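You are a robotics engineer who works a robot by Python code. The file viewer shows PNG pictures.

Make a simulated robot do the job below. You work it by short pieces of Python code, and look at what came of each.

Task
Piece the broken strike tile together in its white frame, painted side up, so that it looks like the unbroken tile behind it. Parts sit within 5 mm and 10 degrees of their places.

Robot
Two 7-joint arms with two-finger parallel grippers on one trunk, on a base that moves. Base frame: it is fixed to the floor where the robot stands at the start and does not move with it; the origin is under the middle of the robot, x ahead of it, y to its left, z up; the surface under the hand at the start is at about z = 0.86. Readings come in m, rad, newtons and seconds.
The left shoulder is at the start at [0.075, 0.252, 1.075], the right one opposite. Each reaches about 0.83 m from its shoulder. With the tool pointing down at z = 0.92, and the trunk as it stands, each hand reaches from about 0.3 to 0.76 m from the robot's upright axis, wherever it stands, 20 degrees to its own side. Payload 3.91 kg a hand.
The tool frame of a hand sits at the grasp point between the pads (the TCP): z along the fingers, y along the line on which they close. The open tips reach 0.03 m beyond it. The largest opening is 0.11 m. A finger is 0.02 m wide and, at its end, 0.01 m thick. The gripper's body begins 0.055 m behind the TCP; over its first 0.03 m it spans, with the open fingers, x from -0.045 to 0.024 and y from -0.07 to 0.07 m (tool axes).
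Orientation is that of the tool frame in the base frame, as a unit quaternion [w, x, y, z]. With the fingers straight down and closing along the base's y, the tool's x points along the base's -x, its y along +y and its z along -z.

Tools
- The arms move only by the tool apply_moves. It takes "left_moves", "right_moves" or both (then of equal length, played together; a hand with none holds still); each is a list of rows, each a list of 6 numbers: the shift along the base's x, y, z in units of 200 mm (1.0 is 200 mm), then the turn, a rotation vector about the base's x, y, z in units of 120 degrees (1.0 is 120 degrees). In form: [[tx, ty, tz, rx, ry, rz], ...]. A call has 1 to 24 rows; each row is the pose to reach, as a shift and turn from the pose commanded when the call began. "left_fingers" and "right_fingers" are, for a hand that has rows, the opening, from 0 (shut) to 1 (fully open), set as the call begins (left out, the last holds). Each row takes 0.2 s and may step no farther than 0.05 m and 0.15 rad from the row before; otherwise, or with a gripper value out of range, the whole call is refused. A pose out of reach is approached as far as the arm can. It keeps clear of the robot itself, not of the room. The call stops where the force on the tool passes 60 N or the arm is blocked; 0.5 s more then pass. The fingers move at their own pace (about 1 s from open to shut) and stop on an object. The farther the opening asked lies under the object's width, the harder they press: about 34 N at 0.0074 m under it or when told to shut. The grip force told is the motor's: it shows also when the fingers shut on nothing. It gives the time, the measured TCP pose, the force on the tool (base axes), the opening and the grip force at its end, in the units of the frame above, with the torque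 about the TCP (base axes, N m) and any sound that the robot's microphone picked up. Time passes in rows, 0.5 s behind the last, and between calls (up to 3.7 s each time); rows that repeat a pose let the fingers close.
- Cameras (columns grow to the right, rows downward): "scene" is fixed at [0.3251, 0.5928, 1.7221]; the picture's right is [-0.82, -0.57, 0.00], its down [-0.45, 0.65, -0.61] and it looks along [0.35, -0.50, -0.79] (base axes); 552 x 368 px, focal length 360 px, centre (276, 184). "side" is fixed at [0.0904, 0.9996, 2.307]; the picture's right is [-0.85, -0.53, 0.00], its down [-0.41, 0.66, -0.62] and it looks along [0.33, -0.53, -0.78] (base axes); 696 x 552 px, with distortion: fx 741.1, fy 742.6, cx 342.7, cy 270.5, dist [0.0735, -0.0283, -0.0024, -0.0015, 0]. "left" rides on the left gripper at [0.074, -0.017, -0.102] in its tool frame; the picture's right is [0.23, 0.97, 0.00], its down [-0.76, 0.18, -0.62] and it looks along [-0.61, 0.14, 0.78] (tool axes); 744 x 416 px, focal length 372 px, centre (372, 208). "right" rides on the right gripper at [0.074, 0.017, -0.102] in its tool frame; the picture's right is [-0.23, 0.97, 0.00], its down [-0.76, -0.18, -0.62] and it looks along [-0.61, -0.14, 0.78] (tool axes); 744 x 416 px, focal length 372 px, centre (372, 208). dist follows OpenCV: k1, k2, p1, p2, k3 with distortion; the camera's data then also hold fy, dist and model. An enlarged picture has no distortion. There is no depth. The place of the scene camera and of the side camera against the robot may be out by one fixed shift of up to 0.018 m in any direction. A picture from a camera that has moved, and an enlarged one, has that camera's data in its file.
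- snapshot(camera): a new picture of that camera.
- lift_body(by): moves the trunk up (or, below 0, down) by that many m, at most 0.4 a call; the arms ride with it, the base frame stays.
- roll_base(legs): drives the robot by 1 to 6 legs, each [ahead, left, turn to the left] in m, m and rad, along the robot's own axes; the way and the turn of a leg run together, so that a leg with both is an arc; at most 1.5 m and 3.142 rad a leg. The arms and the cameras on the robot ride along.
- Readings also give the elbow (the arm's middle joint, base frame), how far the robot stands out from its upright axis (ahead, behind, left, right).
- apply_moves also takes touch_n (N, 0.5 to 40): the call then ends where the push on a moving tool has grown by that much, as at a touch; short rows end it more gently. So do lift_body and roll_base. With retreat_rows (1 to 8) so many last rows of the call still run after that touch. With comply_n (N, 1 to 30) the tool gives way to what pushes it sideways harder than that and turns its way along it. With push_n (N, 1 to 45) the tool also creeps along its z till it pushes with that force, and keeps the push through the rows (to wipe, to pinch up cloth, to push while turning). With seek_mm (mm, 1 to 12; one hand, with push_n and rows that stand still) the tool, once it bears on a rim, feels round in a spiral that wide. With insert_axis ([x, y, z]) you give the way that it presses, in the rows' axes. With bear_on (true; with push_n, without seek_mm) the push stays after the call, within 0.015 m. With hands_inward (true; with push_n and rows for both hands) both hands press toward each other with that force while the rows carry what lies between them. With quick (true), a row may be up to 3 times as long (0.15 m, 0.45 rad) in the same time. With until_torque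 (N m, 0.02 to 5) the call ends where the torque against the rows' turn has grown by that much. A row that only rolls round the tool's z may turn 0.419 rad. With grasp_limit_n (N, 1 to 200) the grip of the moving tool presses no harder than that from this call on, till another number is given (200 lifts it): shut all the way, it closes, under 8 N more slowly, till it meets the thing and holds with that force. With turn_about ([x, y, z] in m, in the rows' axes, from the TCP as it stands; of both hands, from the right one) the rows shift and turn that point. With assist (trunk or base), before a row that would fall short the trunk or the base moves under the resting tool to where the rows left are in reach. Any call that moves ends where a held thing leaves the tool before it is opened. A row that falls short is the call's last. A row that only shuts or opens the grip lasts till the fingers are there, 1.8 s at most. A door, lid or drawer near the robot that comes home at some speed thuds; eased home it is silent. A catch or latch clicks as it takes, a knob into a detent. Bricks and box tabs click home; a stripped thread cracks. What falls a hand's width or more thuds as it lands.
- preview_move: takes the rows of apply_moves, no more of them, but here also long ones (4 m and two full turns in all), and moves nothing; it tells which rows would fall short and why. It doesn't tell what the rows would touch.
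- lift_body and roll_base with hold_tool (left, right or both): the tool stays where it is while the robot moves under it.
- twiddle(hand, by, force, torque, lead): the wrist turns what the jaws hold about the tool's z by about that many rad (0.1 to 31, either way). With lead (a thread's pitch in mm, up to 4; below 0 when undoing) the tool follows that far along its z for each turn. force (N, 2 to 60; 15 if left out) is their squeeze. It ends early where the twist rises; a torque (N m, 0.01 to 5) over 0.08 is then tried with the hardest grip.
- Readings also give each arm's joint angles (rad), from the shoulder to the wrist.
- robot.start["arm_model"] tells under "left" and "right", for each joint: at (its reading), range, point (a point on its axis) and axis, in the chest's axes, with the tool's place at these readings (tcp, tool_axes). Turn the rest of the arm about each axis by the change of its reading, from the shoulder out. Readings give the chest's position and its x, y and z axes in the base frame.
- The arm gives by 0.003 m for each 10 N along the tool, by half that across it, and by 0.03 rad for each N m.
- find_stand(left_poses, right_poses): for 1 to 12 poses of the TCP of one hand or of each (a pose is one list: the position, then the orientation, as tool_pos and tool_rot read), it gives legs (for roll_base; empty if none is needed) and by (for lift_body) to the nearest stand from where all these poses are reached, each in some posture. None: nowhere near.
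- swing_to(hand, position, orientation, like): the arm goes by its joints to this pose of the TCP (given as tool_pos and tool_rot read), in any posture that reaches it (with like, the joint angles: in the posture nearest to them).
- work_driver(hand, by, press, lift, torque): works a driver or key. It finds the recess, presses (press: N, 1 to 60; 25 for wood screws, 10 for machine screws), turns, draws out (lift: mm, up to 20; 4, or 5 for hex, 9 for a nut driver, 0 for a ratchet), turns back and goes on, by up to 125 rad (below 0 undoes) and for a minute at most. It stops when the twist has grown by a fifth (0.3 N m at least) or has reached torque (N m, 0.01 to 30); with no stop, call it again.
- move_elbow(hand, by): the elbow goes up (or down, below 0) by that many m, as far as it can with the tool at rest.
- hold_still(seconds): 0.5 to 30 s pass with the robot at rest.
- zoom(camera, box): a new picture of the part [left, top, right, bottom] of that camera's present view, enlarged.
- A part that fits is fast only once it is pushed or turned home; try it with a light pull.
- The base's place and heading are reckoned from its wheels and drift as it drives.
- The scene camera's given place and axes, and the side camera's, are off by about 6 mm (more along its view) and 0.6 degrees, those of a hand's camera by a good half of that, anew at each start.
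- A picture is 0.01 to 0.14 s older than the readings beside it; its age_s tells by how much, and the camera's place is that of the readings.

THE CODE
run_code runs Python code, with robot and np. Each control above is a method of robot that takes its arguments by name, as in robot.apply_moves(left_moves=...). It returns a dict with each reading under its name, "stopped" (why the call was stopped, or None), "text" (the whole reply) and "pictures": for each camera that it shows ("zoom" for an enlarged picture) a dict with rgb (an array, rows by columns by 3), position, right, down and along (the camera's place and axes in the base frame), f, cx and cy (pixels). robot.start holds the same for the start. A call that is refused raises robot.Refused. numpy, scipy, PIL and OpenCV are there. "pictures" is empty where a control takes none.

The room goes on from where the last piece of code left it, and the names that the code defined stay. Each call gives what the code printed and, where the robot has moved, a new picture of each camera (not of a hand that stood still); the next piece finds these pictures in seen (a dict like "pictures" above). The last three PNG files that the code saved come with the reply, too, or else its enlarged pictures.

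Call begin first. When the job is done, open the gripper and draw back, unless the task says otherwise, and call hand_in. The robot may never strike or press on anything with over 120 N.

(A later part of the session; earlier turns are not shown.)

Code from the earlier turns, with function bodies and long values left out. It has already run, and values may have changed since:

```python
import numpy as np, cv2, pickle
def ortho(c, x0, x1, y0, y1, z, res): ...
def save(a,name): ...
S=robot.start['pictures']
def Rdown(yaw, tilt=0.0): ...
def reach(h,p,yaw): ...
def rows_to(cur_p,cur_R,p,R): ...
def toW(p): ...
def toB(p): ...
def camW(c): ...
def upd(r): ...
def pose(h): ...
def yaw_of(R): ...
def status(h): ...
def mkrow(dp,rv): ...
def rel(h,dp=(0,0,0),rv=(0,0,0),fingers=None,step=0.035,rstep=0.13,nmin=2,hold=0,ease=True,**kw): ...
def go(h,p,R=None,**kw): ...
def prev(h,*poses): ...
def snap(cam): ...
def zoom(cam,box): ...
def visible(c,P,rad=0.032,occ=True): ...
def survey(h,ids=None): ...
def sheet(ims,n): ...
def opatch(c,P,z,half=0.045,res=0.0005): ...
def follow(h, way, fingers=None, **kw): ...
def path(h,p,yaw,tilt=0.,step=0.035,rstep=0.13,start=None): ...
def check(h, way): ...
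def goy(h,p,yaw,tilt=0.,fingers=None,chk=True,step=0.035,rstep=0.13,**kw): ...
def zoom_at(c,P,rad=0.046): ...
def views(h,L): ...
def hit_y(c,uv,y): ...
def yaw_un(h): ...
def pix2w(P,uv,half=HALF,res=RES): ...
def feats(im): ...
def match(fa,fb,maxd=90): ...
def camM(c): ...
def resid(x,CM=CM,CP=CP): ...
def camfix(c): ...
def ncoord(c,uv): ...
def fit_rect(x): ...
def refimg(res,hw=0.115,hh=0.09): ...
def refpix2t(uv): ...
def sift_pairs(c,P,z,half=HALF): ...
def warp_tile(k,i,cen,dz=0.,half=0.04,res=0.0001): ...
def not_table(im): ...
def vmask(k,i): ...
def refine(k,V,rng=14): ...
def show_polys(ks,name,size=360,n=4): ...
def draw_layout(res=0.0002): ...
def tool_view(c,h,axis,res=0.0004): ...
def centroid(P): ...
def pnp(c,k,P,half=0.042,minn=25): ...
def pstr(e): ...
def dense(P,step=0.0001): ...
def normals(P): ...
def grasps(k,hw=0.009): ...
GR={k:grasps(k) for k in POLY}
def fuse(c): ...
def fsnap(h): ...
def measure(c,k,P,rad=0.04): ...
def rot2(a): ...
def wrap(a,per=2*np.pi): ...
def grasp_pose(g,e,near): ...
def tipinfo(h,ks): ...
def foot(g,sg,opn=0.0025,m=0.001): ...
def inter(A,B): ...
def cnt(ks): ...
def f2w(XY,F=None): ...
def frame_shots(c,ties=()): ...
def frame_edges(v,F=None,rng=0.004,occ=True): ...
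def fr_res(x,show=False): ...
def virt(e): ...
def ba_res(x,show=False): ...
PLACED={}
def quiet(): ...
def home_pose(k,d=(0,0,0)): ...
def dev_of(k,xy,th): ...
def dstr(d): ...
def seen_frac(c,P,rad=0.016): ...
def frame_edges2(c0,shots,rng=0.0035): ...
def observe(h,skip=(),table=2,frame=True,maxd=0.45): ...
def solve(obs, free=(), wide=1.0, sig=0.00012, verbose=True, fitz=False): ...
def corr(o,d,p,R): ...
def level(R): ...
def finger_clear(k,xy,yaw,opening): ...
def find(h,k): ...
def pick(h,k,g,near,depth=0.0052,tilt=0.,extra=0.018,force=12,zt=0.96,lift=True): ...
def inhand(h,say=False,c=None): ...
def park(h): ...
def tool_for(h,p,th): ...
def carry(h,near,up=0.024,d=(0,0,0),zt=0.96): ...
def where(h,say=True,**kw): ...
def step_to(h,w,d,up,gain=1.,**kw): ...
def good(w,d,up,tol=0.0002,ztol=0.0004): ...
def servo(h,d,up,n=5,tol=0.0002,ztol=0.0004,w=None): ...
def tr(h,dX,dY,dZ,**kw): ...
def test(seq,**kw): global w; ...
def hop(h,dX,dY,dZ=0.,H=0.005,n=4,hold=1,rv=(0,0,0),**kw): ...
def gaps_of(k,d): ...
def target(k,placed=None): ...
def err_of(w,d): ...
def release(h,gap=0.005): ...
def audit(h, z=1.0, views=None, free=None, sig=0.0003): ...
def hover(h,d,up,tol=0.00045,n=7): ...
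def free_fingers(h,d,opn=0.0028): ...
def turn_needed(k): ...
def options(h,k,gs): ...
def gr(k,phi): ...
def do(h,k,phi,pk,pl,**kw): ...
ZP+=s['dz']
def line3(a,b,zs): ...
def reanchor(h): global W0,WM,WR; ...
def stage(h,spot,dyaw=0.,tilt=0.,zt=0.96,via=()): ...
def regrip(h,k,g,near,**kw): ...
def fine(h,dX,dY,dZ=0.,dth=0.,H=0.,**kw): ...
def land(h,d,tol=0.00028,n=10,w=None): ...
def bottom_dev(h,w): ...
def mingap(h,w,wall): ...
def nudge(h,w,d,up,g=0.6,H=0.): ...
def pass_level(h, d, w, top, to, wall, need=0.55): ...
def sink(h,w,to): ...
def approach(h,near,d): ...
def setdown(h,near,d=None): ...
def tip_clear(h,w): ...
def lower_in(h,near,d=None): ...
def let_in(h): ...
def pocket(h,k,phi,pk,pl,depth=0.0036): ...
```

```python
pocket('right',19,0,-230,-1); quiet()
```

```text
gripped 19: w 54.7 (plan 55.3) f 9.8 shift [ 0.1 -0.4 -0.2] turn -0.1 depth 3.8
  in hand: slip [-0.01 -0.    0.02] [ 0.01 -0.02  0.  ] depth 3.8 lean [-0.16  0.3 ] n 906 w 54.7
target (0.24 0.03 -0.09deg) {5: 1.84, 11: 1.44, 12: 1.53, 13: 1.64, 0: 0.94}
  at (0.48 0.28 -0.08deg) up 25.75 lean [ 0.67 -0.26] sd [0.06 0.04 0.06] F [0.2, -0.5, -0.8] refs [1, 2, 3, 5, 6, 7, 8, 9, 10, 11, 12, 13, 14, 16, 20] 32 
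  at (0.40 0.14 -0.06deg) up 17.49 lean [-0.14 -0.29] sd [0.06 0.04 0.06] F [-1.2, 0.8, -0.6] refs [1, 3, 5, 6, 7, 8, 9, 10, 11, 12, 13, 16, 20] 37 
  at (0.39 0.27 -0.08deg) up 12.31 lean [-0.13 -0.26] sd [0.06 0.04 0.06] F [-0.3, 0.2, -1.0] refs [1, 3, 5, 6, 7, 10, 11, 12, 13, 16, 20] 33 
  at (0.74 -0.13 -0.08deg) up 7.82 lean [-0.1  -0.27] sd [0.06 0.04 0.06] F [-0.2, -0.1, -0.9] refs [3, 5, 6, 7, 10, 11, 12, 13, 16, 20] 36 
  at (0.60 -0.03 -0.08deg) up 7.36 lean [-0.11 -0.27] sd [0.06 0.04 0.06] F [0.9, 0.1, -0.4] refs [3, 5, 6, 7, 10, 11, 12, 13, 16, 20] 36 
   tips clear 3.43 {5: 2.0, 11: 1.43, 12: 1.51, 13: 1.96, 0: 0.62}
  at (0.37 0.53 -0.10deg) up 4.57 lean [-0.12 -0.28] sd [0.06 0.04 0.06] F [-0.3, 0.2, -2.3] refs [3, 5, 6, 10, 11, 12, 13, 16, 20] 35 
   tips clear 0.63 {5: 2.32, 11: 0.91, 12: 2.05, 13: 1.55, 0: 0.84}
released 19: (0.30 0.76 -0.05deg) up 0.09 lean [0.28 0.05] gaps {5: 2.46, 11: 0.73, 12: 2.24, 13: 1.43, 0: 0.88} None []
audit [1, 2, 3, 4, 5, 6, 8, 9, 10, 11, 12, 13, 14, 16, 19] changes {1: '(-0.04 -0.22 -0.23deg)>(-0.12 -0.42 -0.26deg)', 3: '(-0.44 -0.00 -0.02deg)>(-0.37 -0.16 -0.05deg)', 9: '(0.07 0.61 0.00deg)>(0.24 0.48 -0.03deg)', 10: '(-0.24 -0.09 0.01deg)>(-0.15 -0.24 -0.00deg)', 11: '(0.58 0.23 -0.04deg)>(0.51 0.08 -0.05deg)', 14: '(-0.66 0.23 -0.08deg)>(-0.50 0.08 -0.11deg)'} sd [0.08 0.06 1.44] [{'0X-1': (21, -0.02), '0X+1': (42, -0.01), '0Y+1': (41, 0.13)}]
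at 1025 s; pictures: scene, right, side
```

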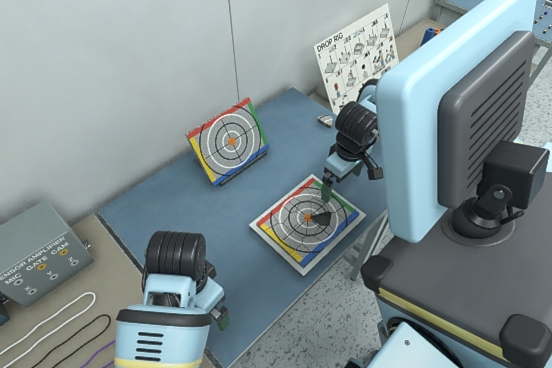

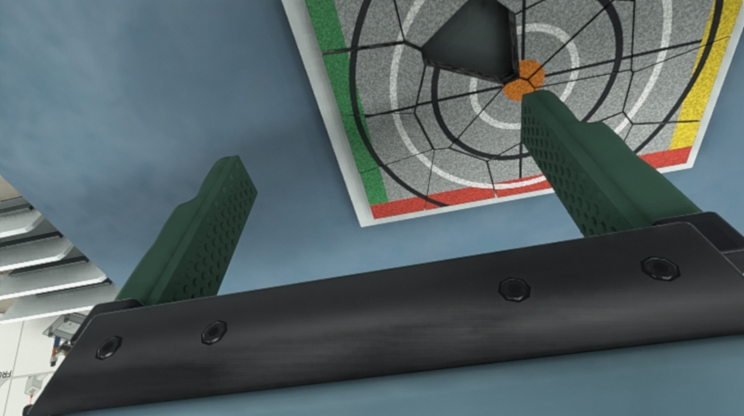

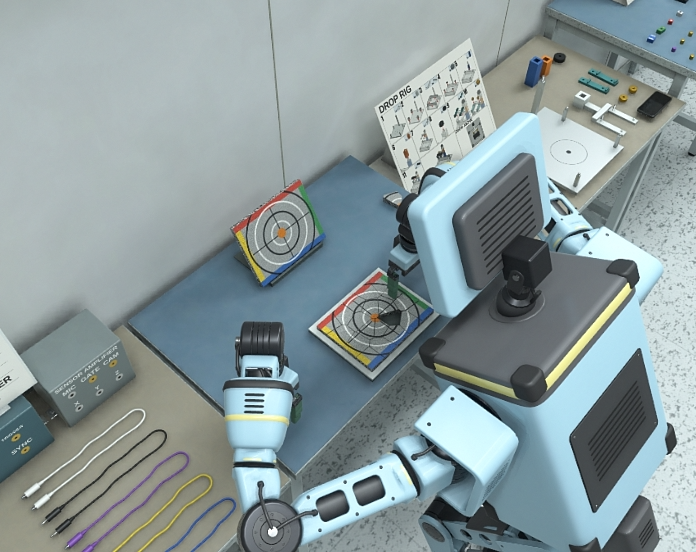

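```python
pocket('right',15,-176,-55,-177,depth=0.004); quiet()
```

```text
gripped 15: w 48.9 (plan 49.3) f 10.1 shift [-0.1 -0.8 -0.8] turn -0.2 depth 4.6
  in hand: slip [ 0.03  0.01 -0.02] [0.03 0.03 0.02] depth 4.6 lean [0.05 0.06] n 729 w 48.9
target (0.06 -0.23 -0.17deg) {5: 1.56, 6: 1.64, 13: 1.36, 19: 1.46, 20: 1.43, 16: 1.38}
  at (-0.43 -0.34 0.06deg) up 27.37 lean [0.14 0.01] sd [0.04 0.04 0.04] F [-0.8, 0.1, -0.3] refs [2, 3, 4, 5, 6, 10, 11, 12, 13, 16, 17, 18, 19, 20] 135 
  at (-0.05 0.24 -0.46deg) up 18.07 lean [ 0.12 -0.09] sd [0.04 0.03 0.04] F [0.2, 0.1, -0.6] refs [2, 3, 4, 5, 6, 10, 11, 12, 13, 16, 17, 18, 19, 20] 64 
  at (-0.10 0.17 -0.44deg) up 11.66 lean [ 0.14 -0.03] sd [0.04 0.03 0.04] F [0.2, 0.2, -0.8] refs [2, 3, 4, 5, 6, 10, 11, 12, 13, 16, 17, 18, 19, 20] 31 
  at (-0.04 0.35 -0.45deg) up 7.76 lean [ 0.12 -0.04] sd [0.04 0.03 0.04] F [0.6, 0.4, -0.6] refs [2, 3, 4, 5, 6, 10, 11, 12, 13, 16, 17, 18, 19, 20] 31 
   tips clear 3.12 {5: 2.02, 6: 1.01, 13: 1.02, 19: 1.52, 20: 1.7, 16: 1.28}
  at (-0.02 0.40 -0.47deg) up 5.38 lean [ 0.12 -0.08] sd [0.04 0.03 0.04] F [0.0, -0.1, -0.7] refs [2, 3, 4, 5, 6, 10, 11, 12, 13, 16, 17, 18, 19, 20] 58 
   tips clear 0.74 {5: 2.05, 6: 0.96, 13: 0.98, 19: 1.49, 20: 1.74, 16: 1.3}
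released 15: (-0.02 0.45 -0.45deg) up -0.08 lean [0.01 0.08] gaps {5: 2.11, 6: 0.9, 13: 0.9, 19: 1.48, 20: 1.8, 16: 1.31} None []
audit [2, 3, 4, 5, 6, 10, 12, 13, 15, 16, 17, 18, 19, 20] changes {5: '(-0.04 -0.73 -0.24deg)>(-0.00 -0.55 -0.20deg)', 6: '(-0.42 0.08 -0.51deg)>(-0.49 0.27 -0.47deg)', 10: '(-0.15 -0.24 -0.00deg)>(-0.24 -0.09 0.04deg)', 12: '(0.09 -0.40 -0.21deg)>(0.15 -0.23 -0.15deg)', 13: '(-0.23 0.24 -0.52deg)>(-0.28 0.42 -0.46deg)', 15: '(-0.02 0.45 -0.45deg)>(-0.00 0.66 -0.42deg)', 17: '(-0.41 -0.63 0.15deg)>(-0.24 -0.52 0.15deg)', 18: '(-0.74 -0.15 -0.22deg)>(-0.53 -0.03 -0.16deg)', 19: '(0.25 0.70 -0.05deg)>(0.27 0.91 -0.00deg)'} sd [0.05 0.05 1.38] [{'0X-1': (38, -0.06), '0X+1': (19, -0.06), '0Y-1': (106, 0.02)}]
at 1053 s; pictures: scene, right, side
```

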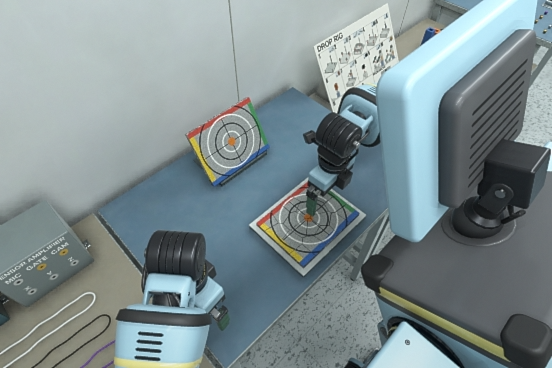

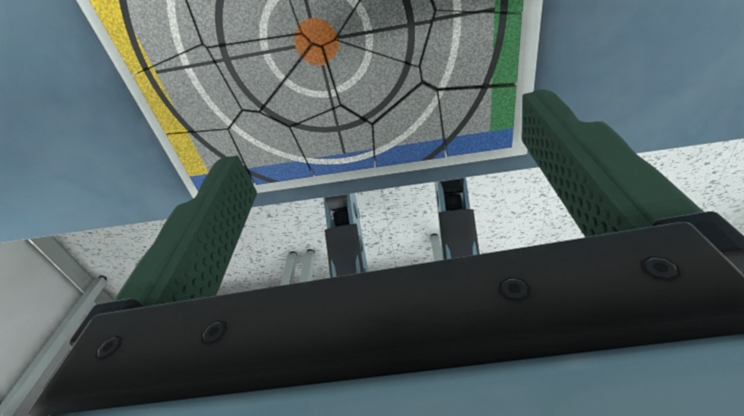

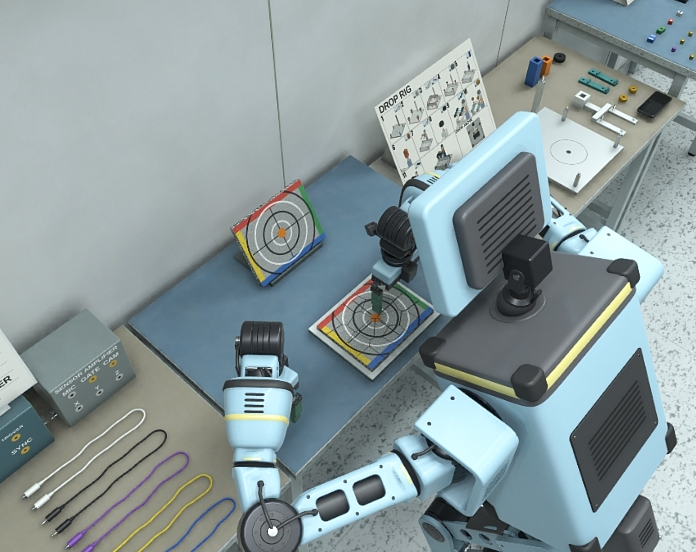

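```python
park('right'); obs=[]
for p,yaw,tl in [([0.42,0.05,1.04],-1.57,0.15),([0.45,0.02,1.04],-3.14,0.1),([0.37,0.0,1.07],0,0.27)]:
    goy('left',p,yaw,tl,fingers=1); obs.append(observe('left',table=0))
s=solve(obs,free=tuple(PLACED))
for k in sorted(s['dev']):
    v=[corr(o,d_,o['es'][k]['p'],o['es'][k]['R']) for o,d_ in zip(obs,s['D']) if k in o['es']]
    print(k,dstr(s['dev'][k]),'up %.2f'%(np.mean([a[0][2]-ZP for a in v])*1000),'lean',np.round(np.mean([level(a[1]) for a in v],0),2),len(v))
D_=np.array(list(s['dev'].values())); print(len(D_),'max shift mm',np.hypot(D_[:,0],D_[:,1]).max()*1000,'max turn',np.degrees(np.abs(D_[:,2]).max()))
z=fuse(zoom('left',[120,0,560,290]))
A=ortho(z,0.30,0.52,-0.135,0.14,ZP,0.0004); B=refimg(0.0004,0.1375,0.11)
save(np.concatenate([A,B[:A.shape[0]]],1),'a.png')
```

```text
1 (-0.18 -0.37 -0.27deg) up -0.11 lean [0.05 0.03] 3
2 (-0.42 -0.27 -0.03deg) up 0.16 lean [ 0.06 -0.05] 3
3 (-0.37 -0.04 -0.05deg) up -0.35 lean [0.01 0.05] 3
4 (-0.40 -0.01 -0.31deg) up 0.10 lean [-0.13  0.25] 3
5 (-0.05 -0.61 -0.24deg) up -0.16 lean [-0.13  0.01] 3
6 (-0.43 0.18 -0.50deg) up -0.23 lean [0.07 0.07] 3
7 (-0.55 0.16 -0.15deg) up 0.48 lean [0.03 0.01] 3
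8 (0.35 -0.06 -0.13deg) up -0.16 lean [-0.06 -0.26] 3
9 (0.19 0.56 -0.02deg) up 0.23 lean [ 0.04 -0.02] 3
10 (-0.15 -0.13 -0.01deg) up 0.31 lean [0.01 0.03] 3
11 (0.46 0.14 -0.05deg) up -0.95 lean [0.15 0.29] 3
12 (0.07 -0.31 -0.18deg) up 0.29 lean [-0.01 -0.24] 3
13 (-0.26 0.33 -0.52deg) up 0.28 lean [0.04 0.02] 3
14 (-0.55 0.21 -0.11deg) up 0.33 lean [-0.1  -0.04] 3
15 (0.00 0.60 -0.47deg) up -0.33 lean [-0.06  0.03] 3
16 (-0.15 -0.27 0.03deg) up -0.06 lean [0.03 0.11] 3
17 (-0.28 -0.54 0.09deg) up 0.10 lean [0.21 0.04] 3
18 (-0.58 -0.02 -0.18deg) up 0.18 lean [-0.09 -0.13] 3
19 (0.22 0.79 -0.05deg) up -0.63 lean [0.11 0.33] 3
20 (-0.22 -0.37 0.04deg) up -0.16 lean [0.   0.18] 3
20 max shift mm 0.8211421438360023 max turn 0.5160855594880497
Traceback (most recent call last):
  File "code81", line 11, in <module>
    A=ortho(z,0.30,0.52,-0.135,0.14,ZP,0.0004); B=refimg(0.0004,0.1375,0.11)
                                                  ~~~~~~^^^^^^^^^^^^^^^^^^^^
  File "code22", line 22, in refimg
    d=P@Rr.as_matrix().T+tr; n=d[...,:2]/d[...,2:]
      ~~~~~~~~~~~~~~~~~~^~~
TypeError: unsupported operand type(s) for +: 'float' and 'function'
at 1068 s; pictures: scene, right, left, side, 4490_zoom.png, 4491_zoom.png, 4492_zoom.png
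```

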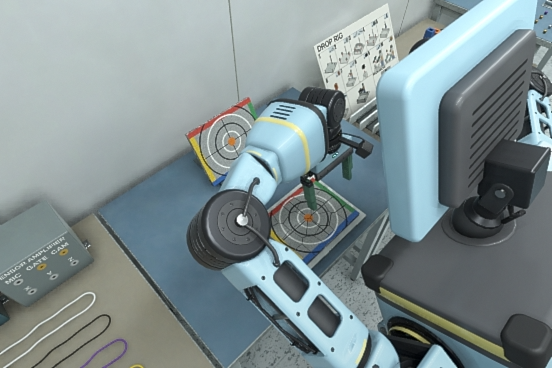

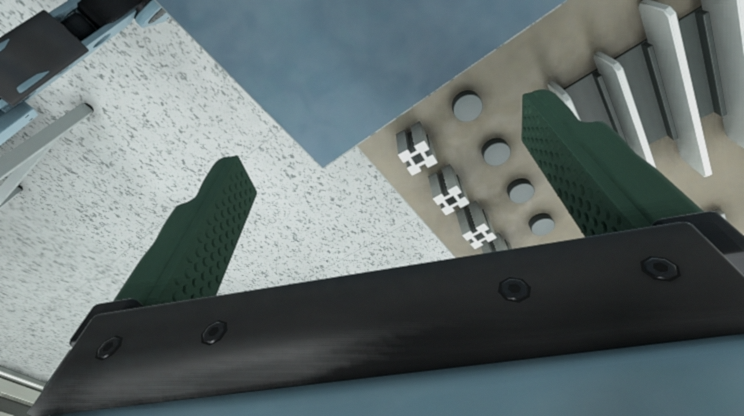

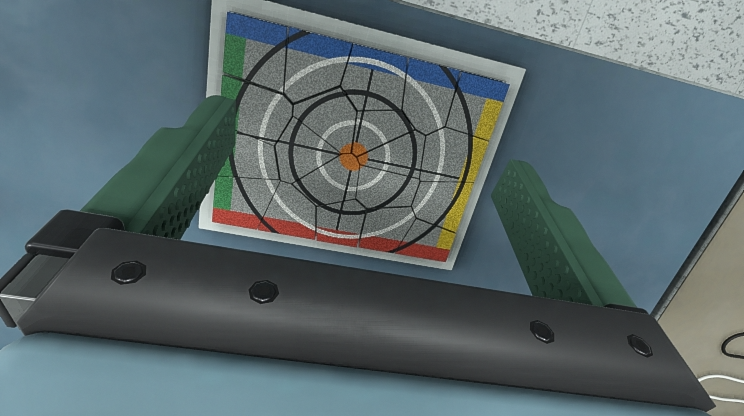

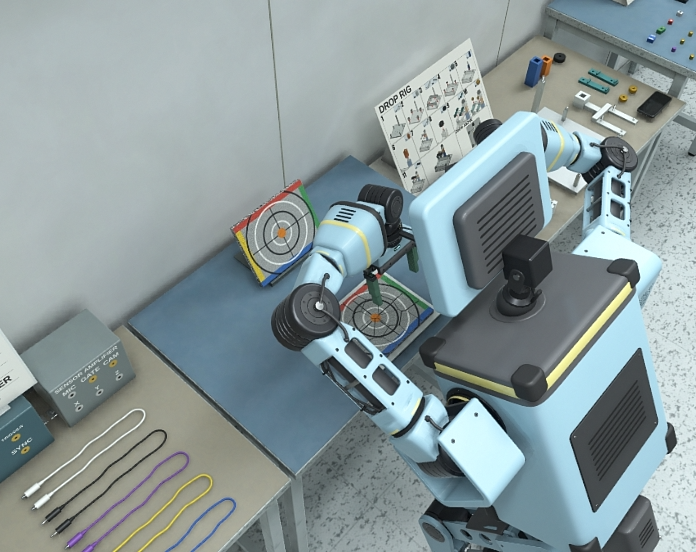

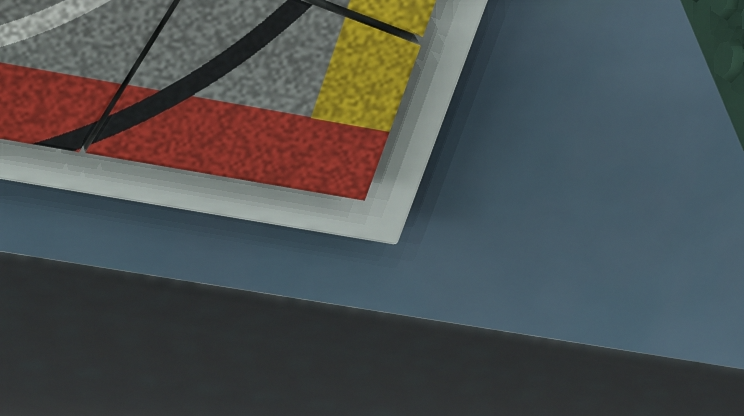

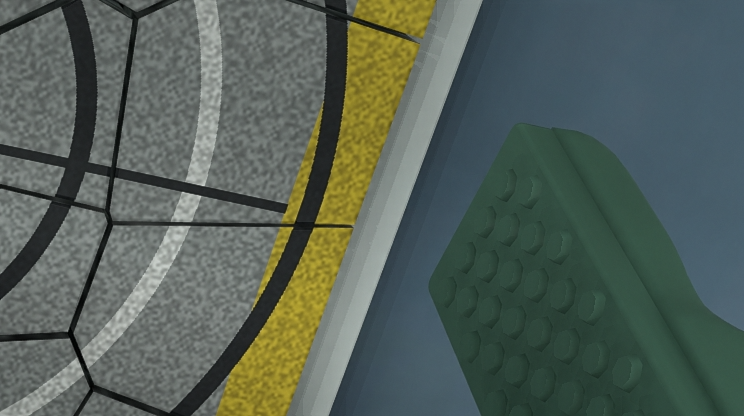

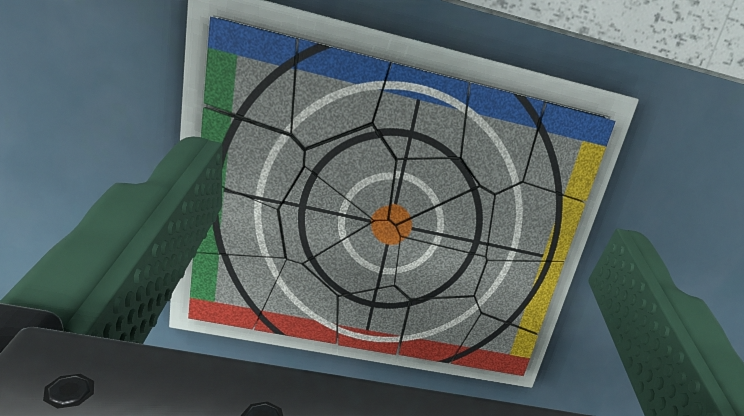

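```python
park('left'); upd(robot.hold_still(seconds=4)); print(status('left')); print(status('right'))
zf=robot.zoom(camera='side', box=[220,165,460,390])['pictures']['zoom']
now=robot.snapshot(camera='side')['pictures']['side']['rgb']
save(zf['rgb'],'a.png'); save(np.concatenate([S['side']['rgb'],now],1),'b.png'); quiet()
```

```text
left p=[0.3788 0.3593 1.0295] yaw=-0.2 z=[-0.002 -0.004] F=[0.2, 0.2, -0.1] w=0.1099 gf=0.0 q=[ 2.65  1.29 -1.84  2.1   1.85 -1.73  0.81] elb=[0.15 0.56 1.16] stop=None
right p=[ 0.3804 -0.3299  1.0311] yaw=-114.8 z=[0.002 0.001] F=[-0.4, -0.2, 0.7] w=0.1100 gf=0.1 q=[ 2.05  1.18 -1.13  2.13 -1.36  1.92 -0.15] elb=[ 0.2  -0.55  1.11] stop=None
at 1075 s; pictures: scene, left, side, a.png, b.png
```

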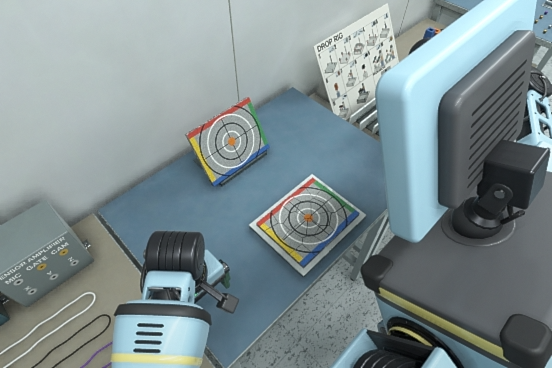

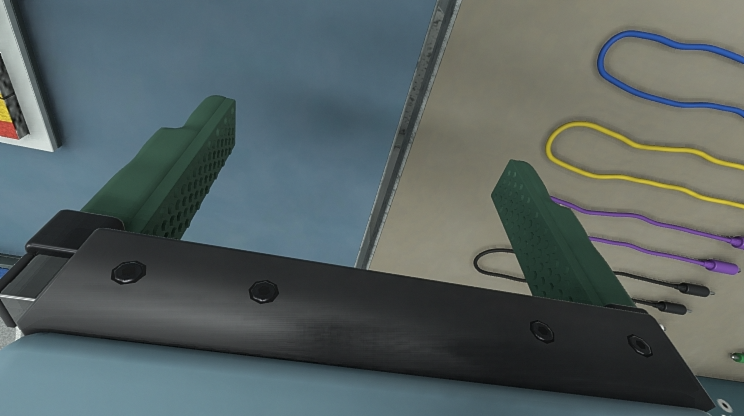

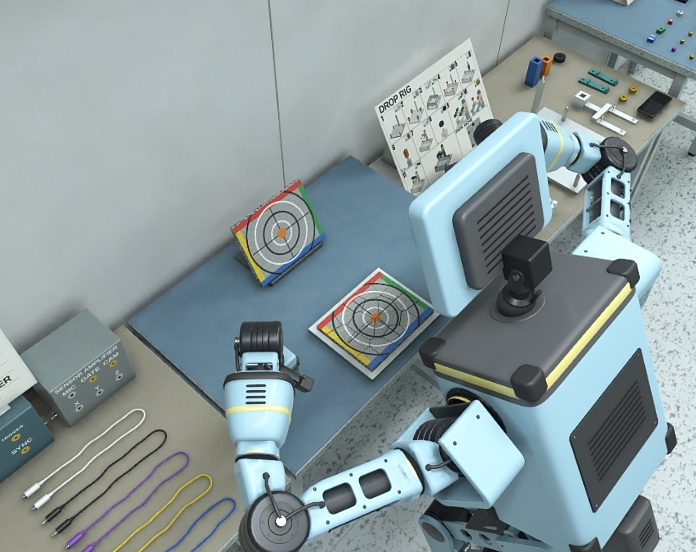

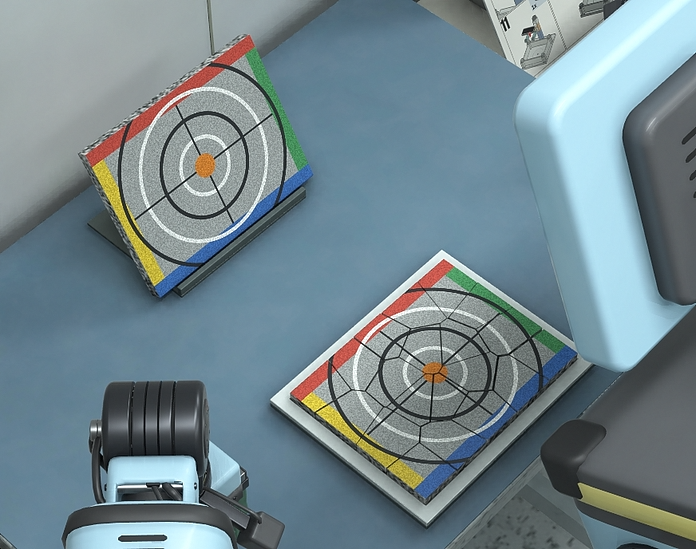

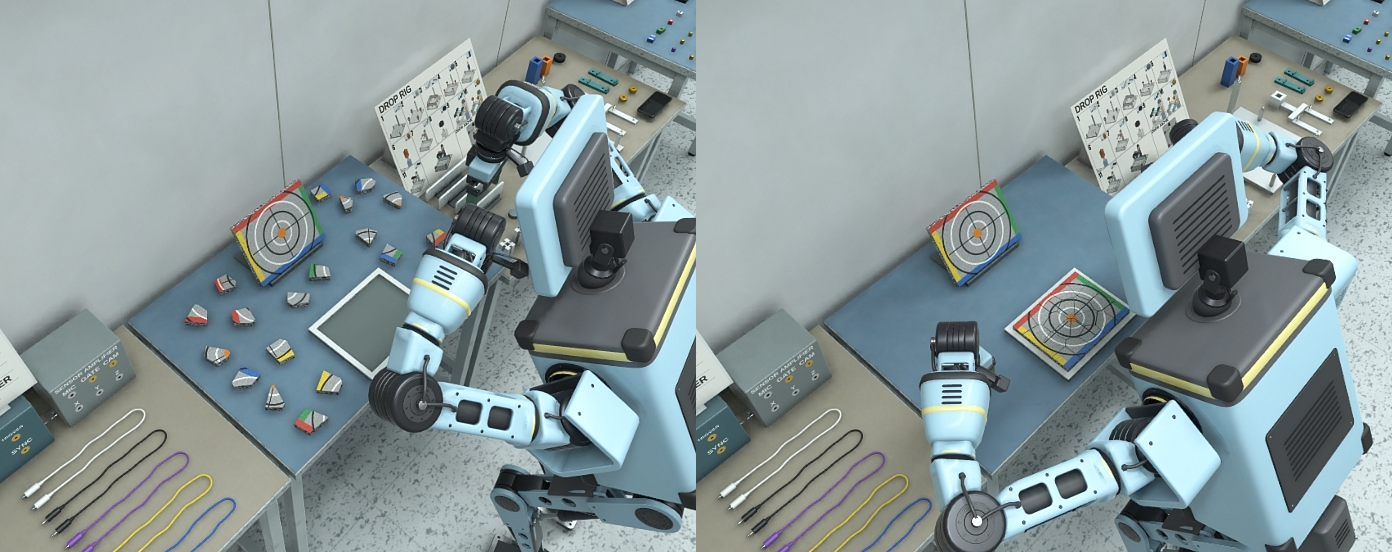

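Request:
hand_in()

```text
Handed in.
```

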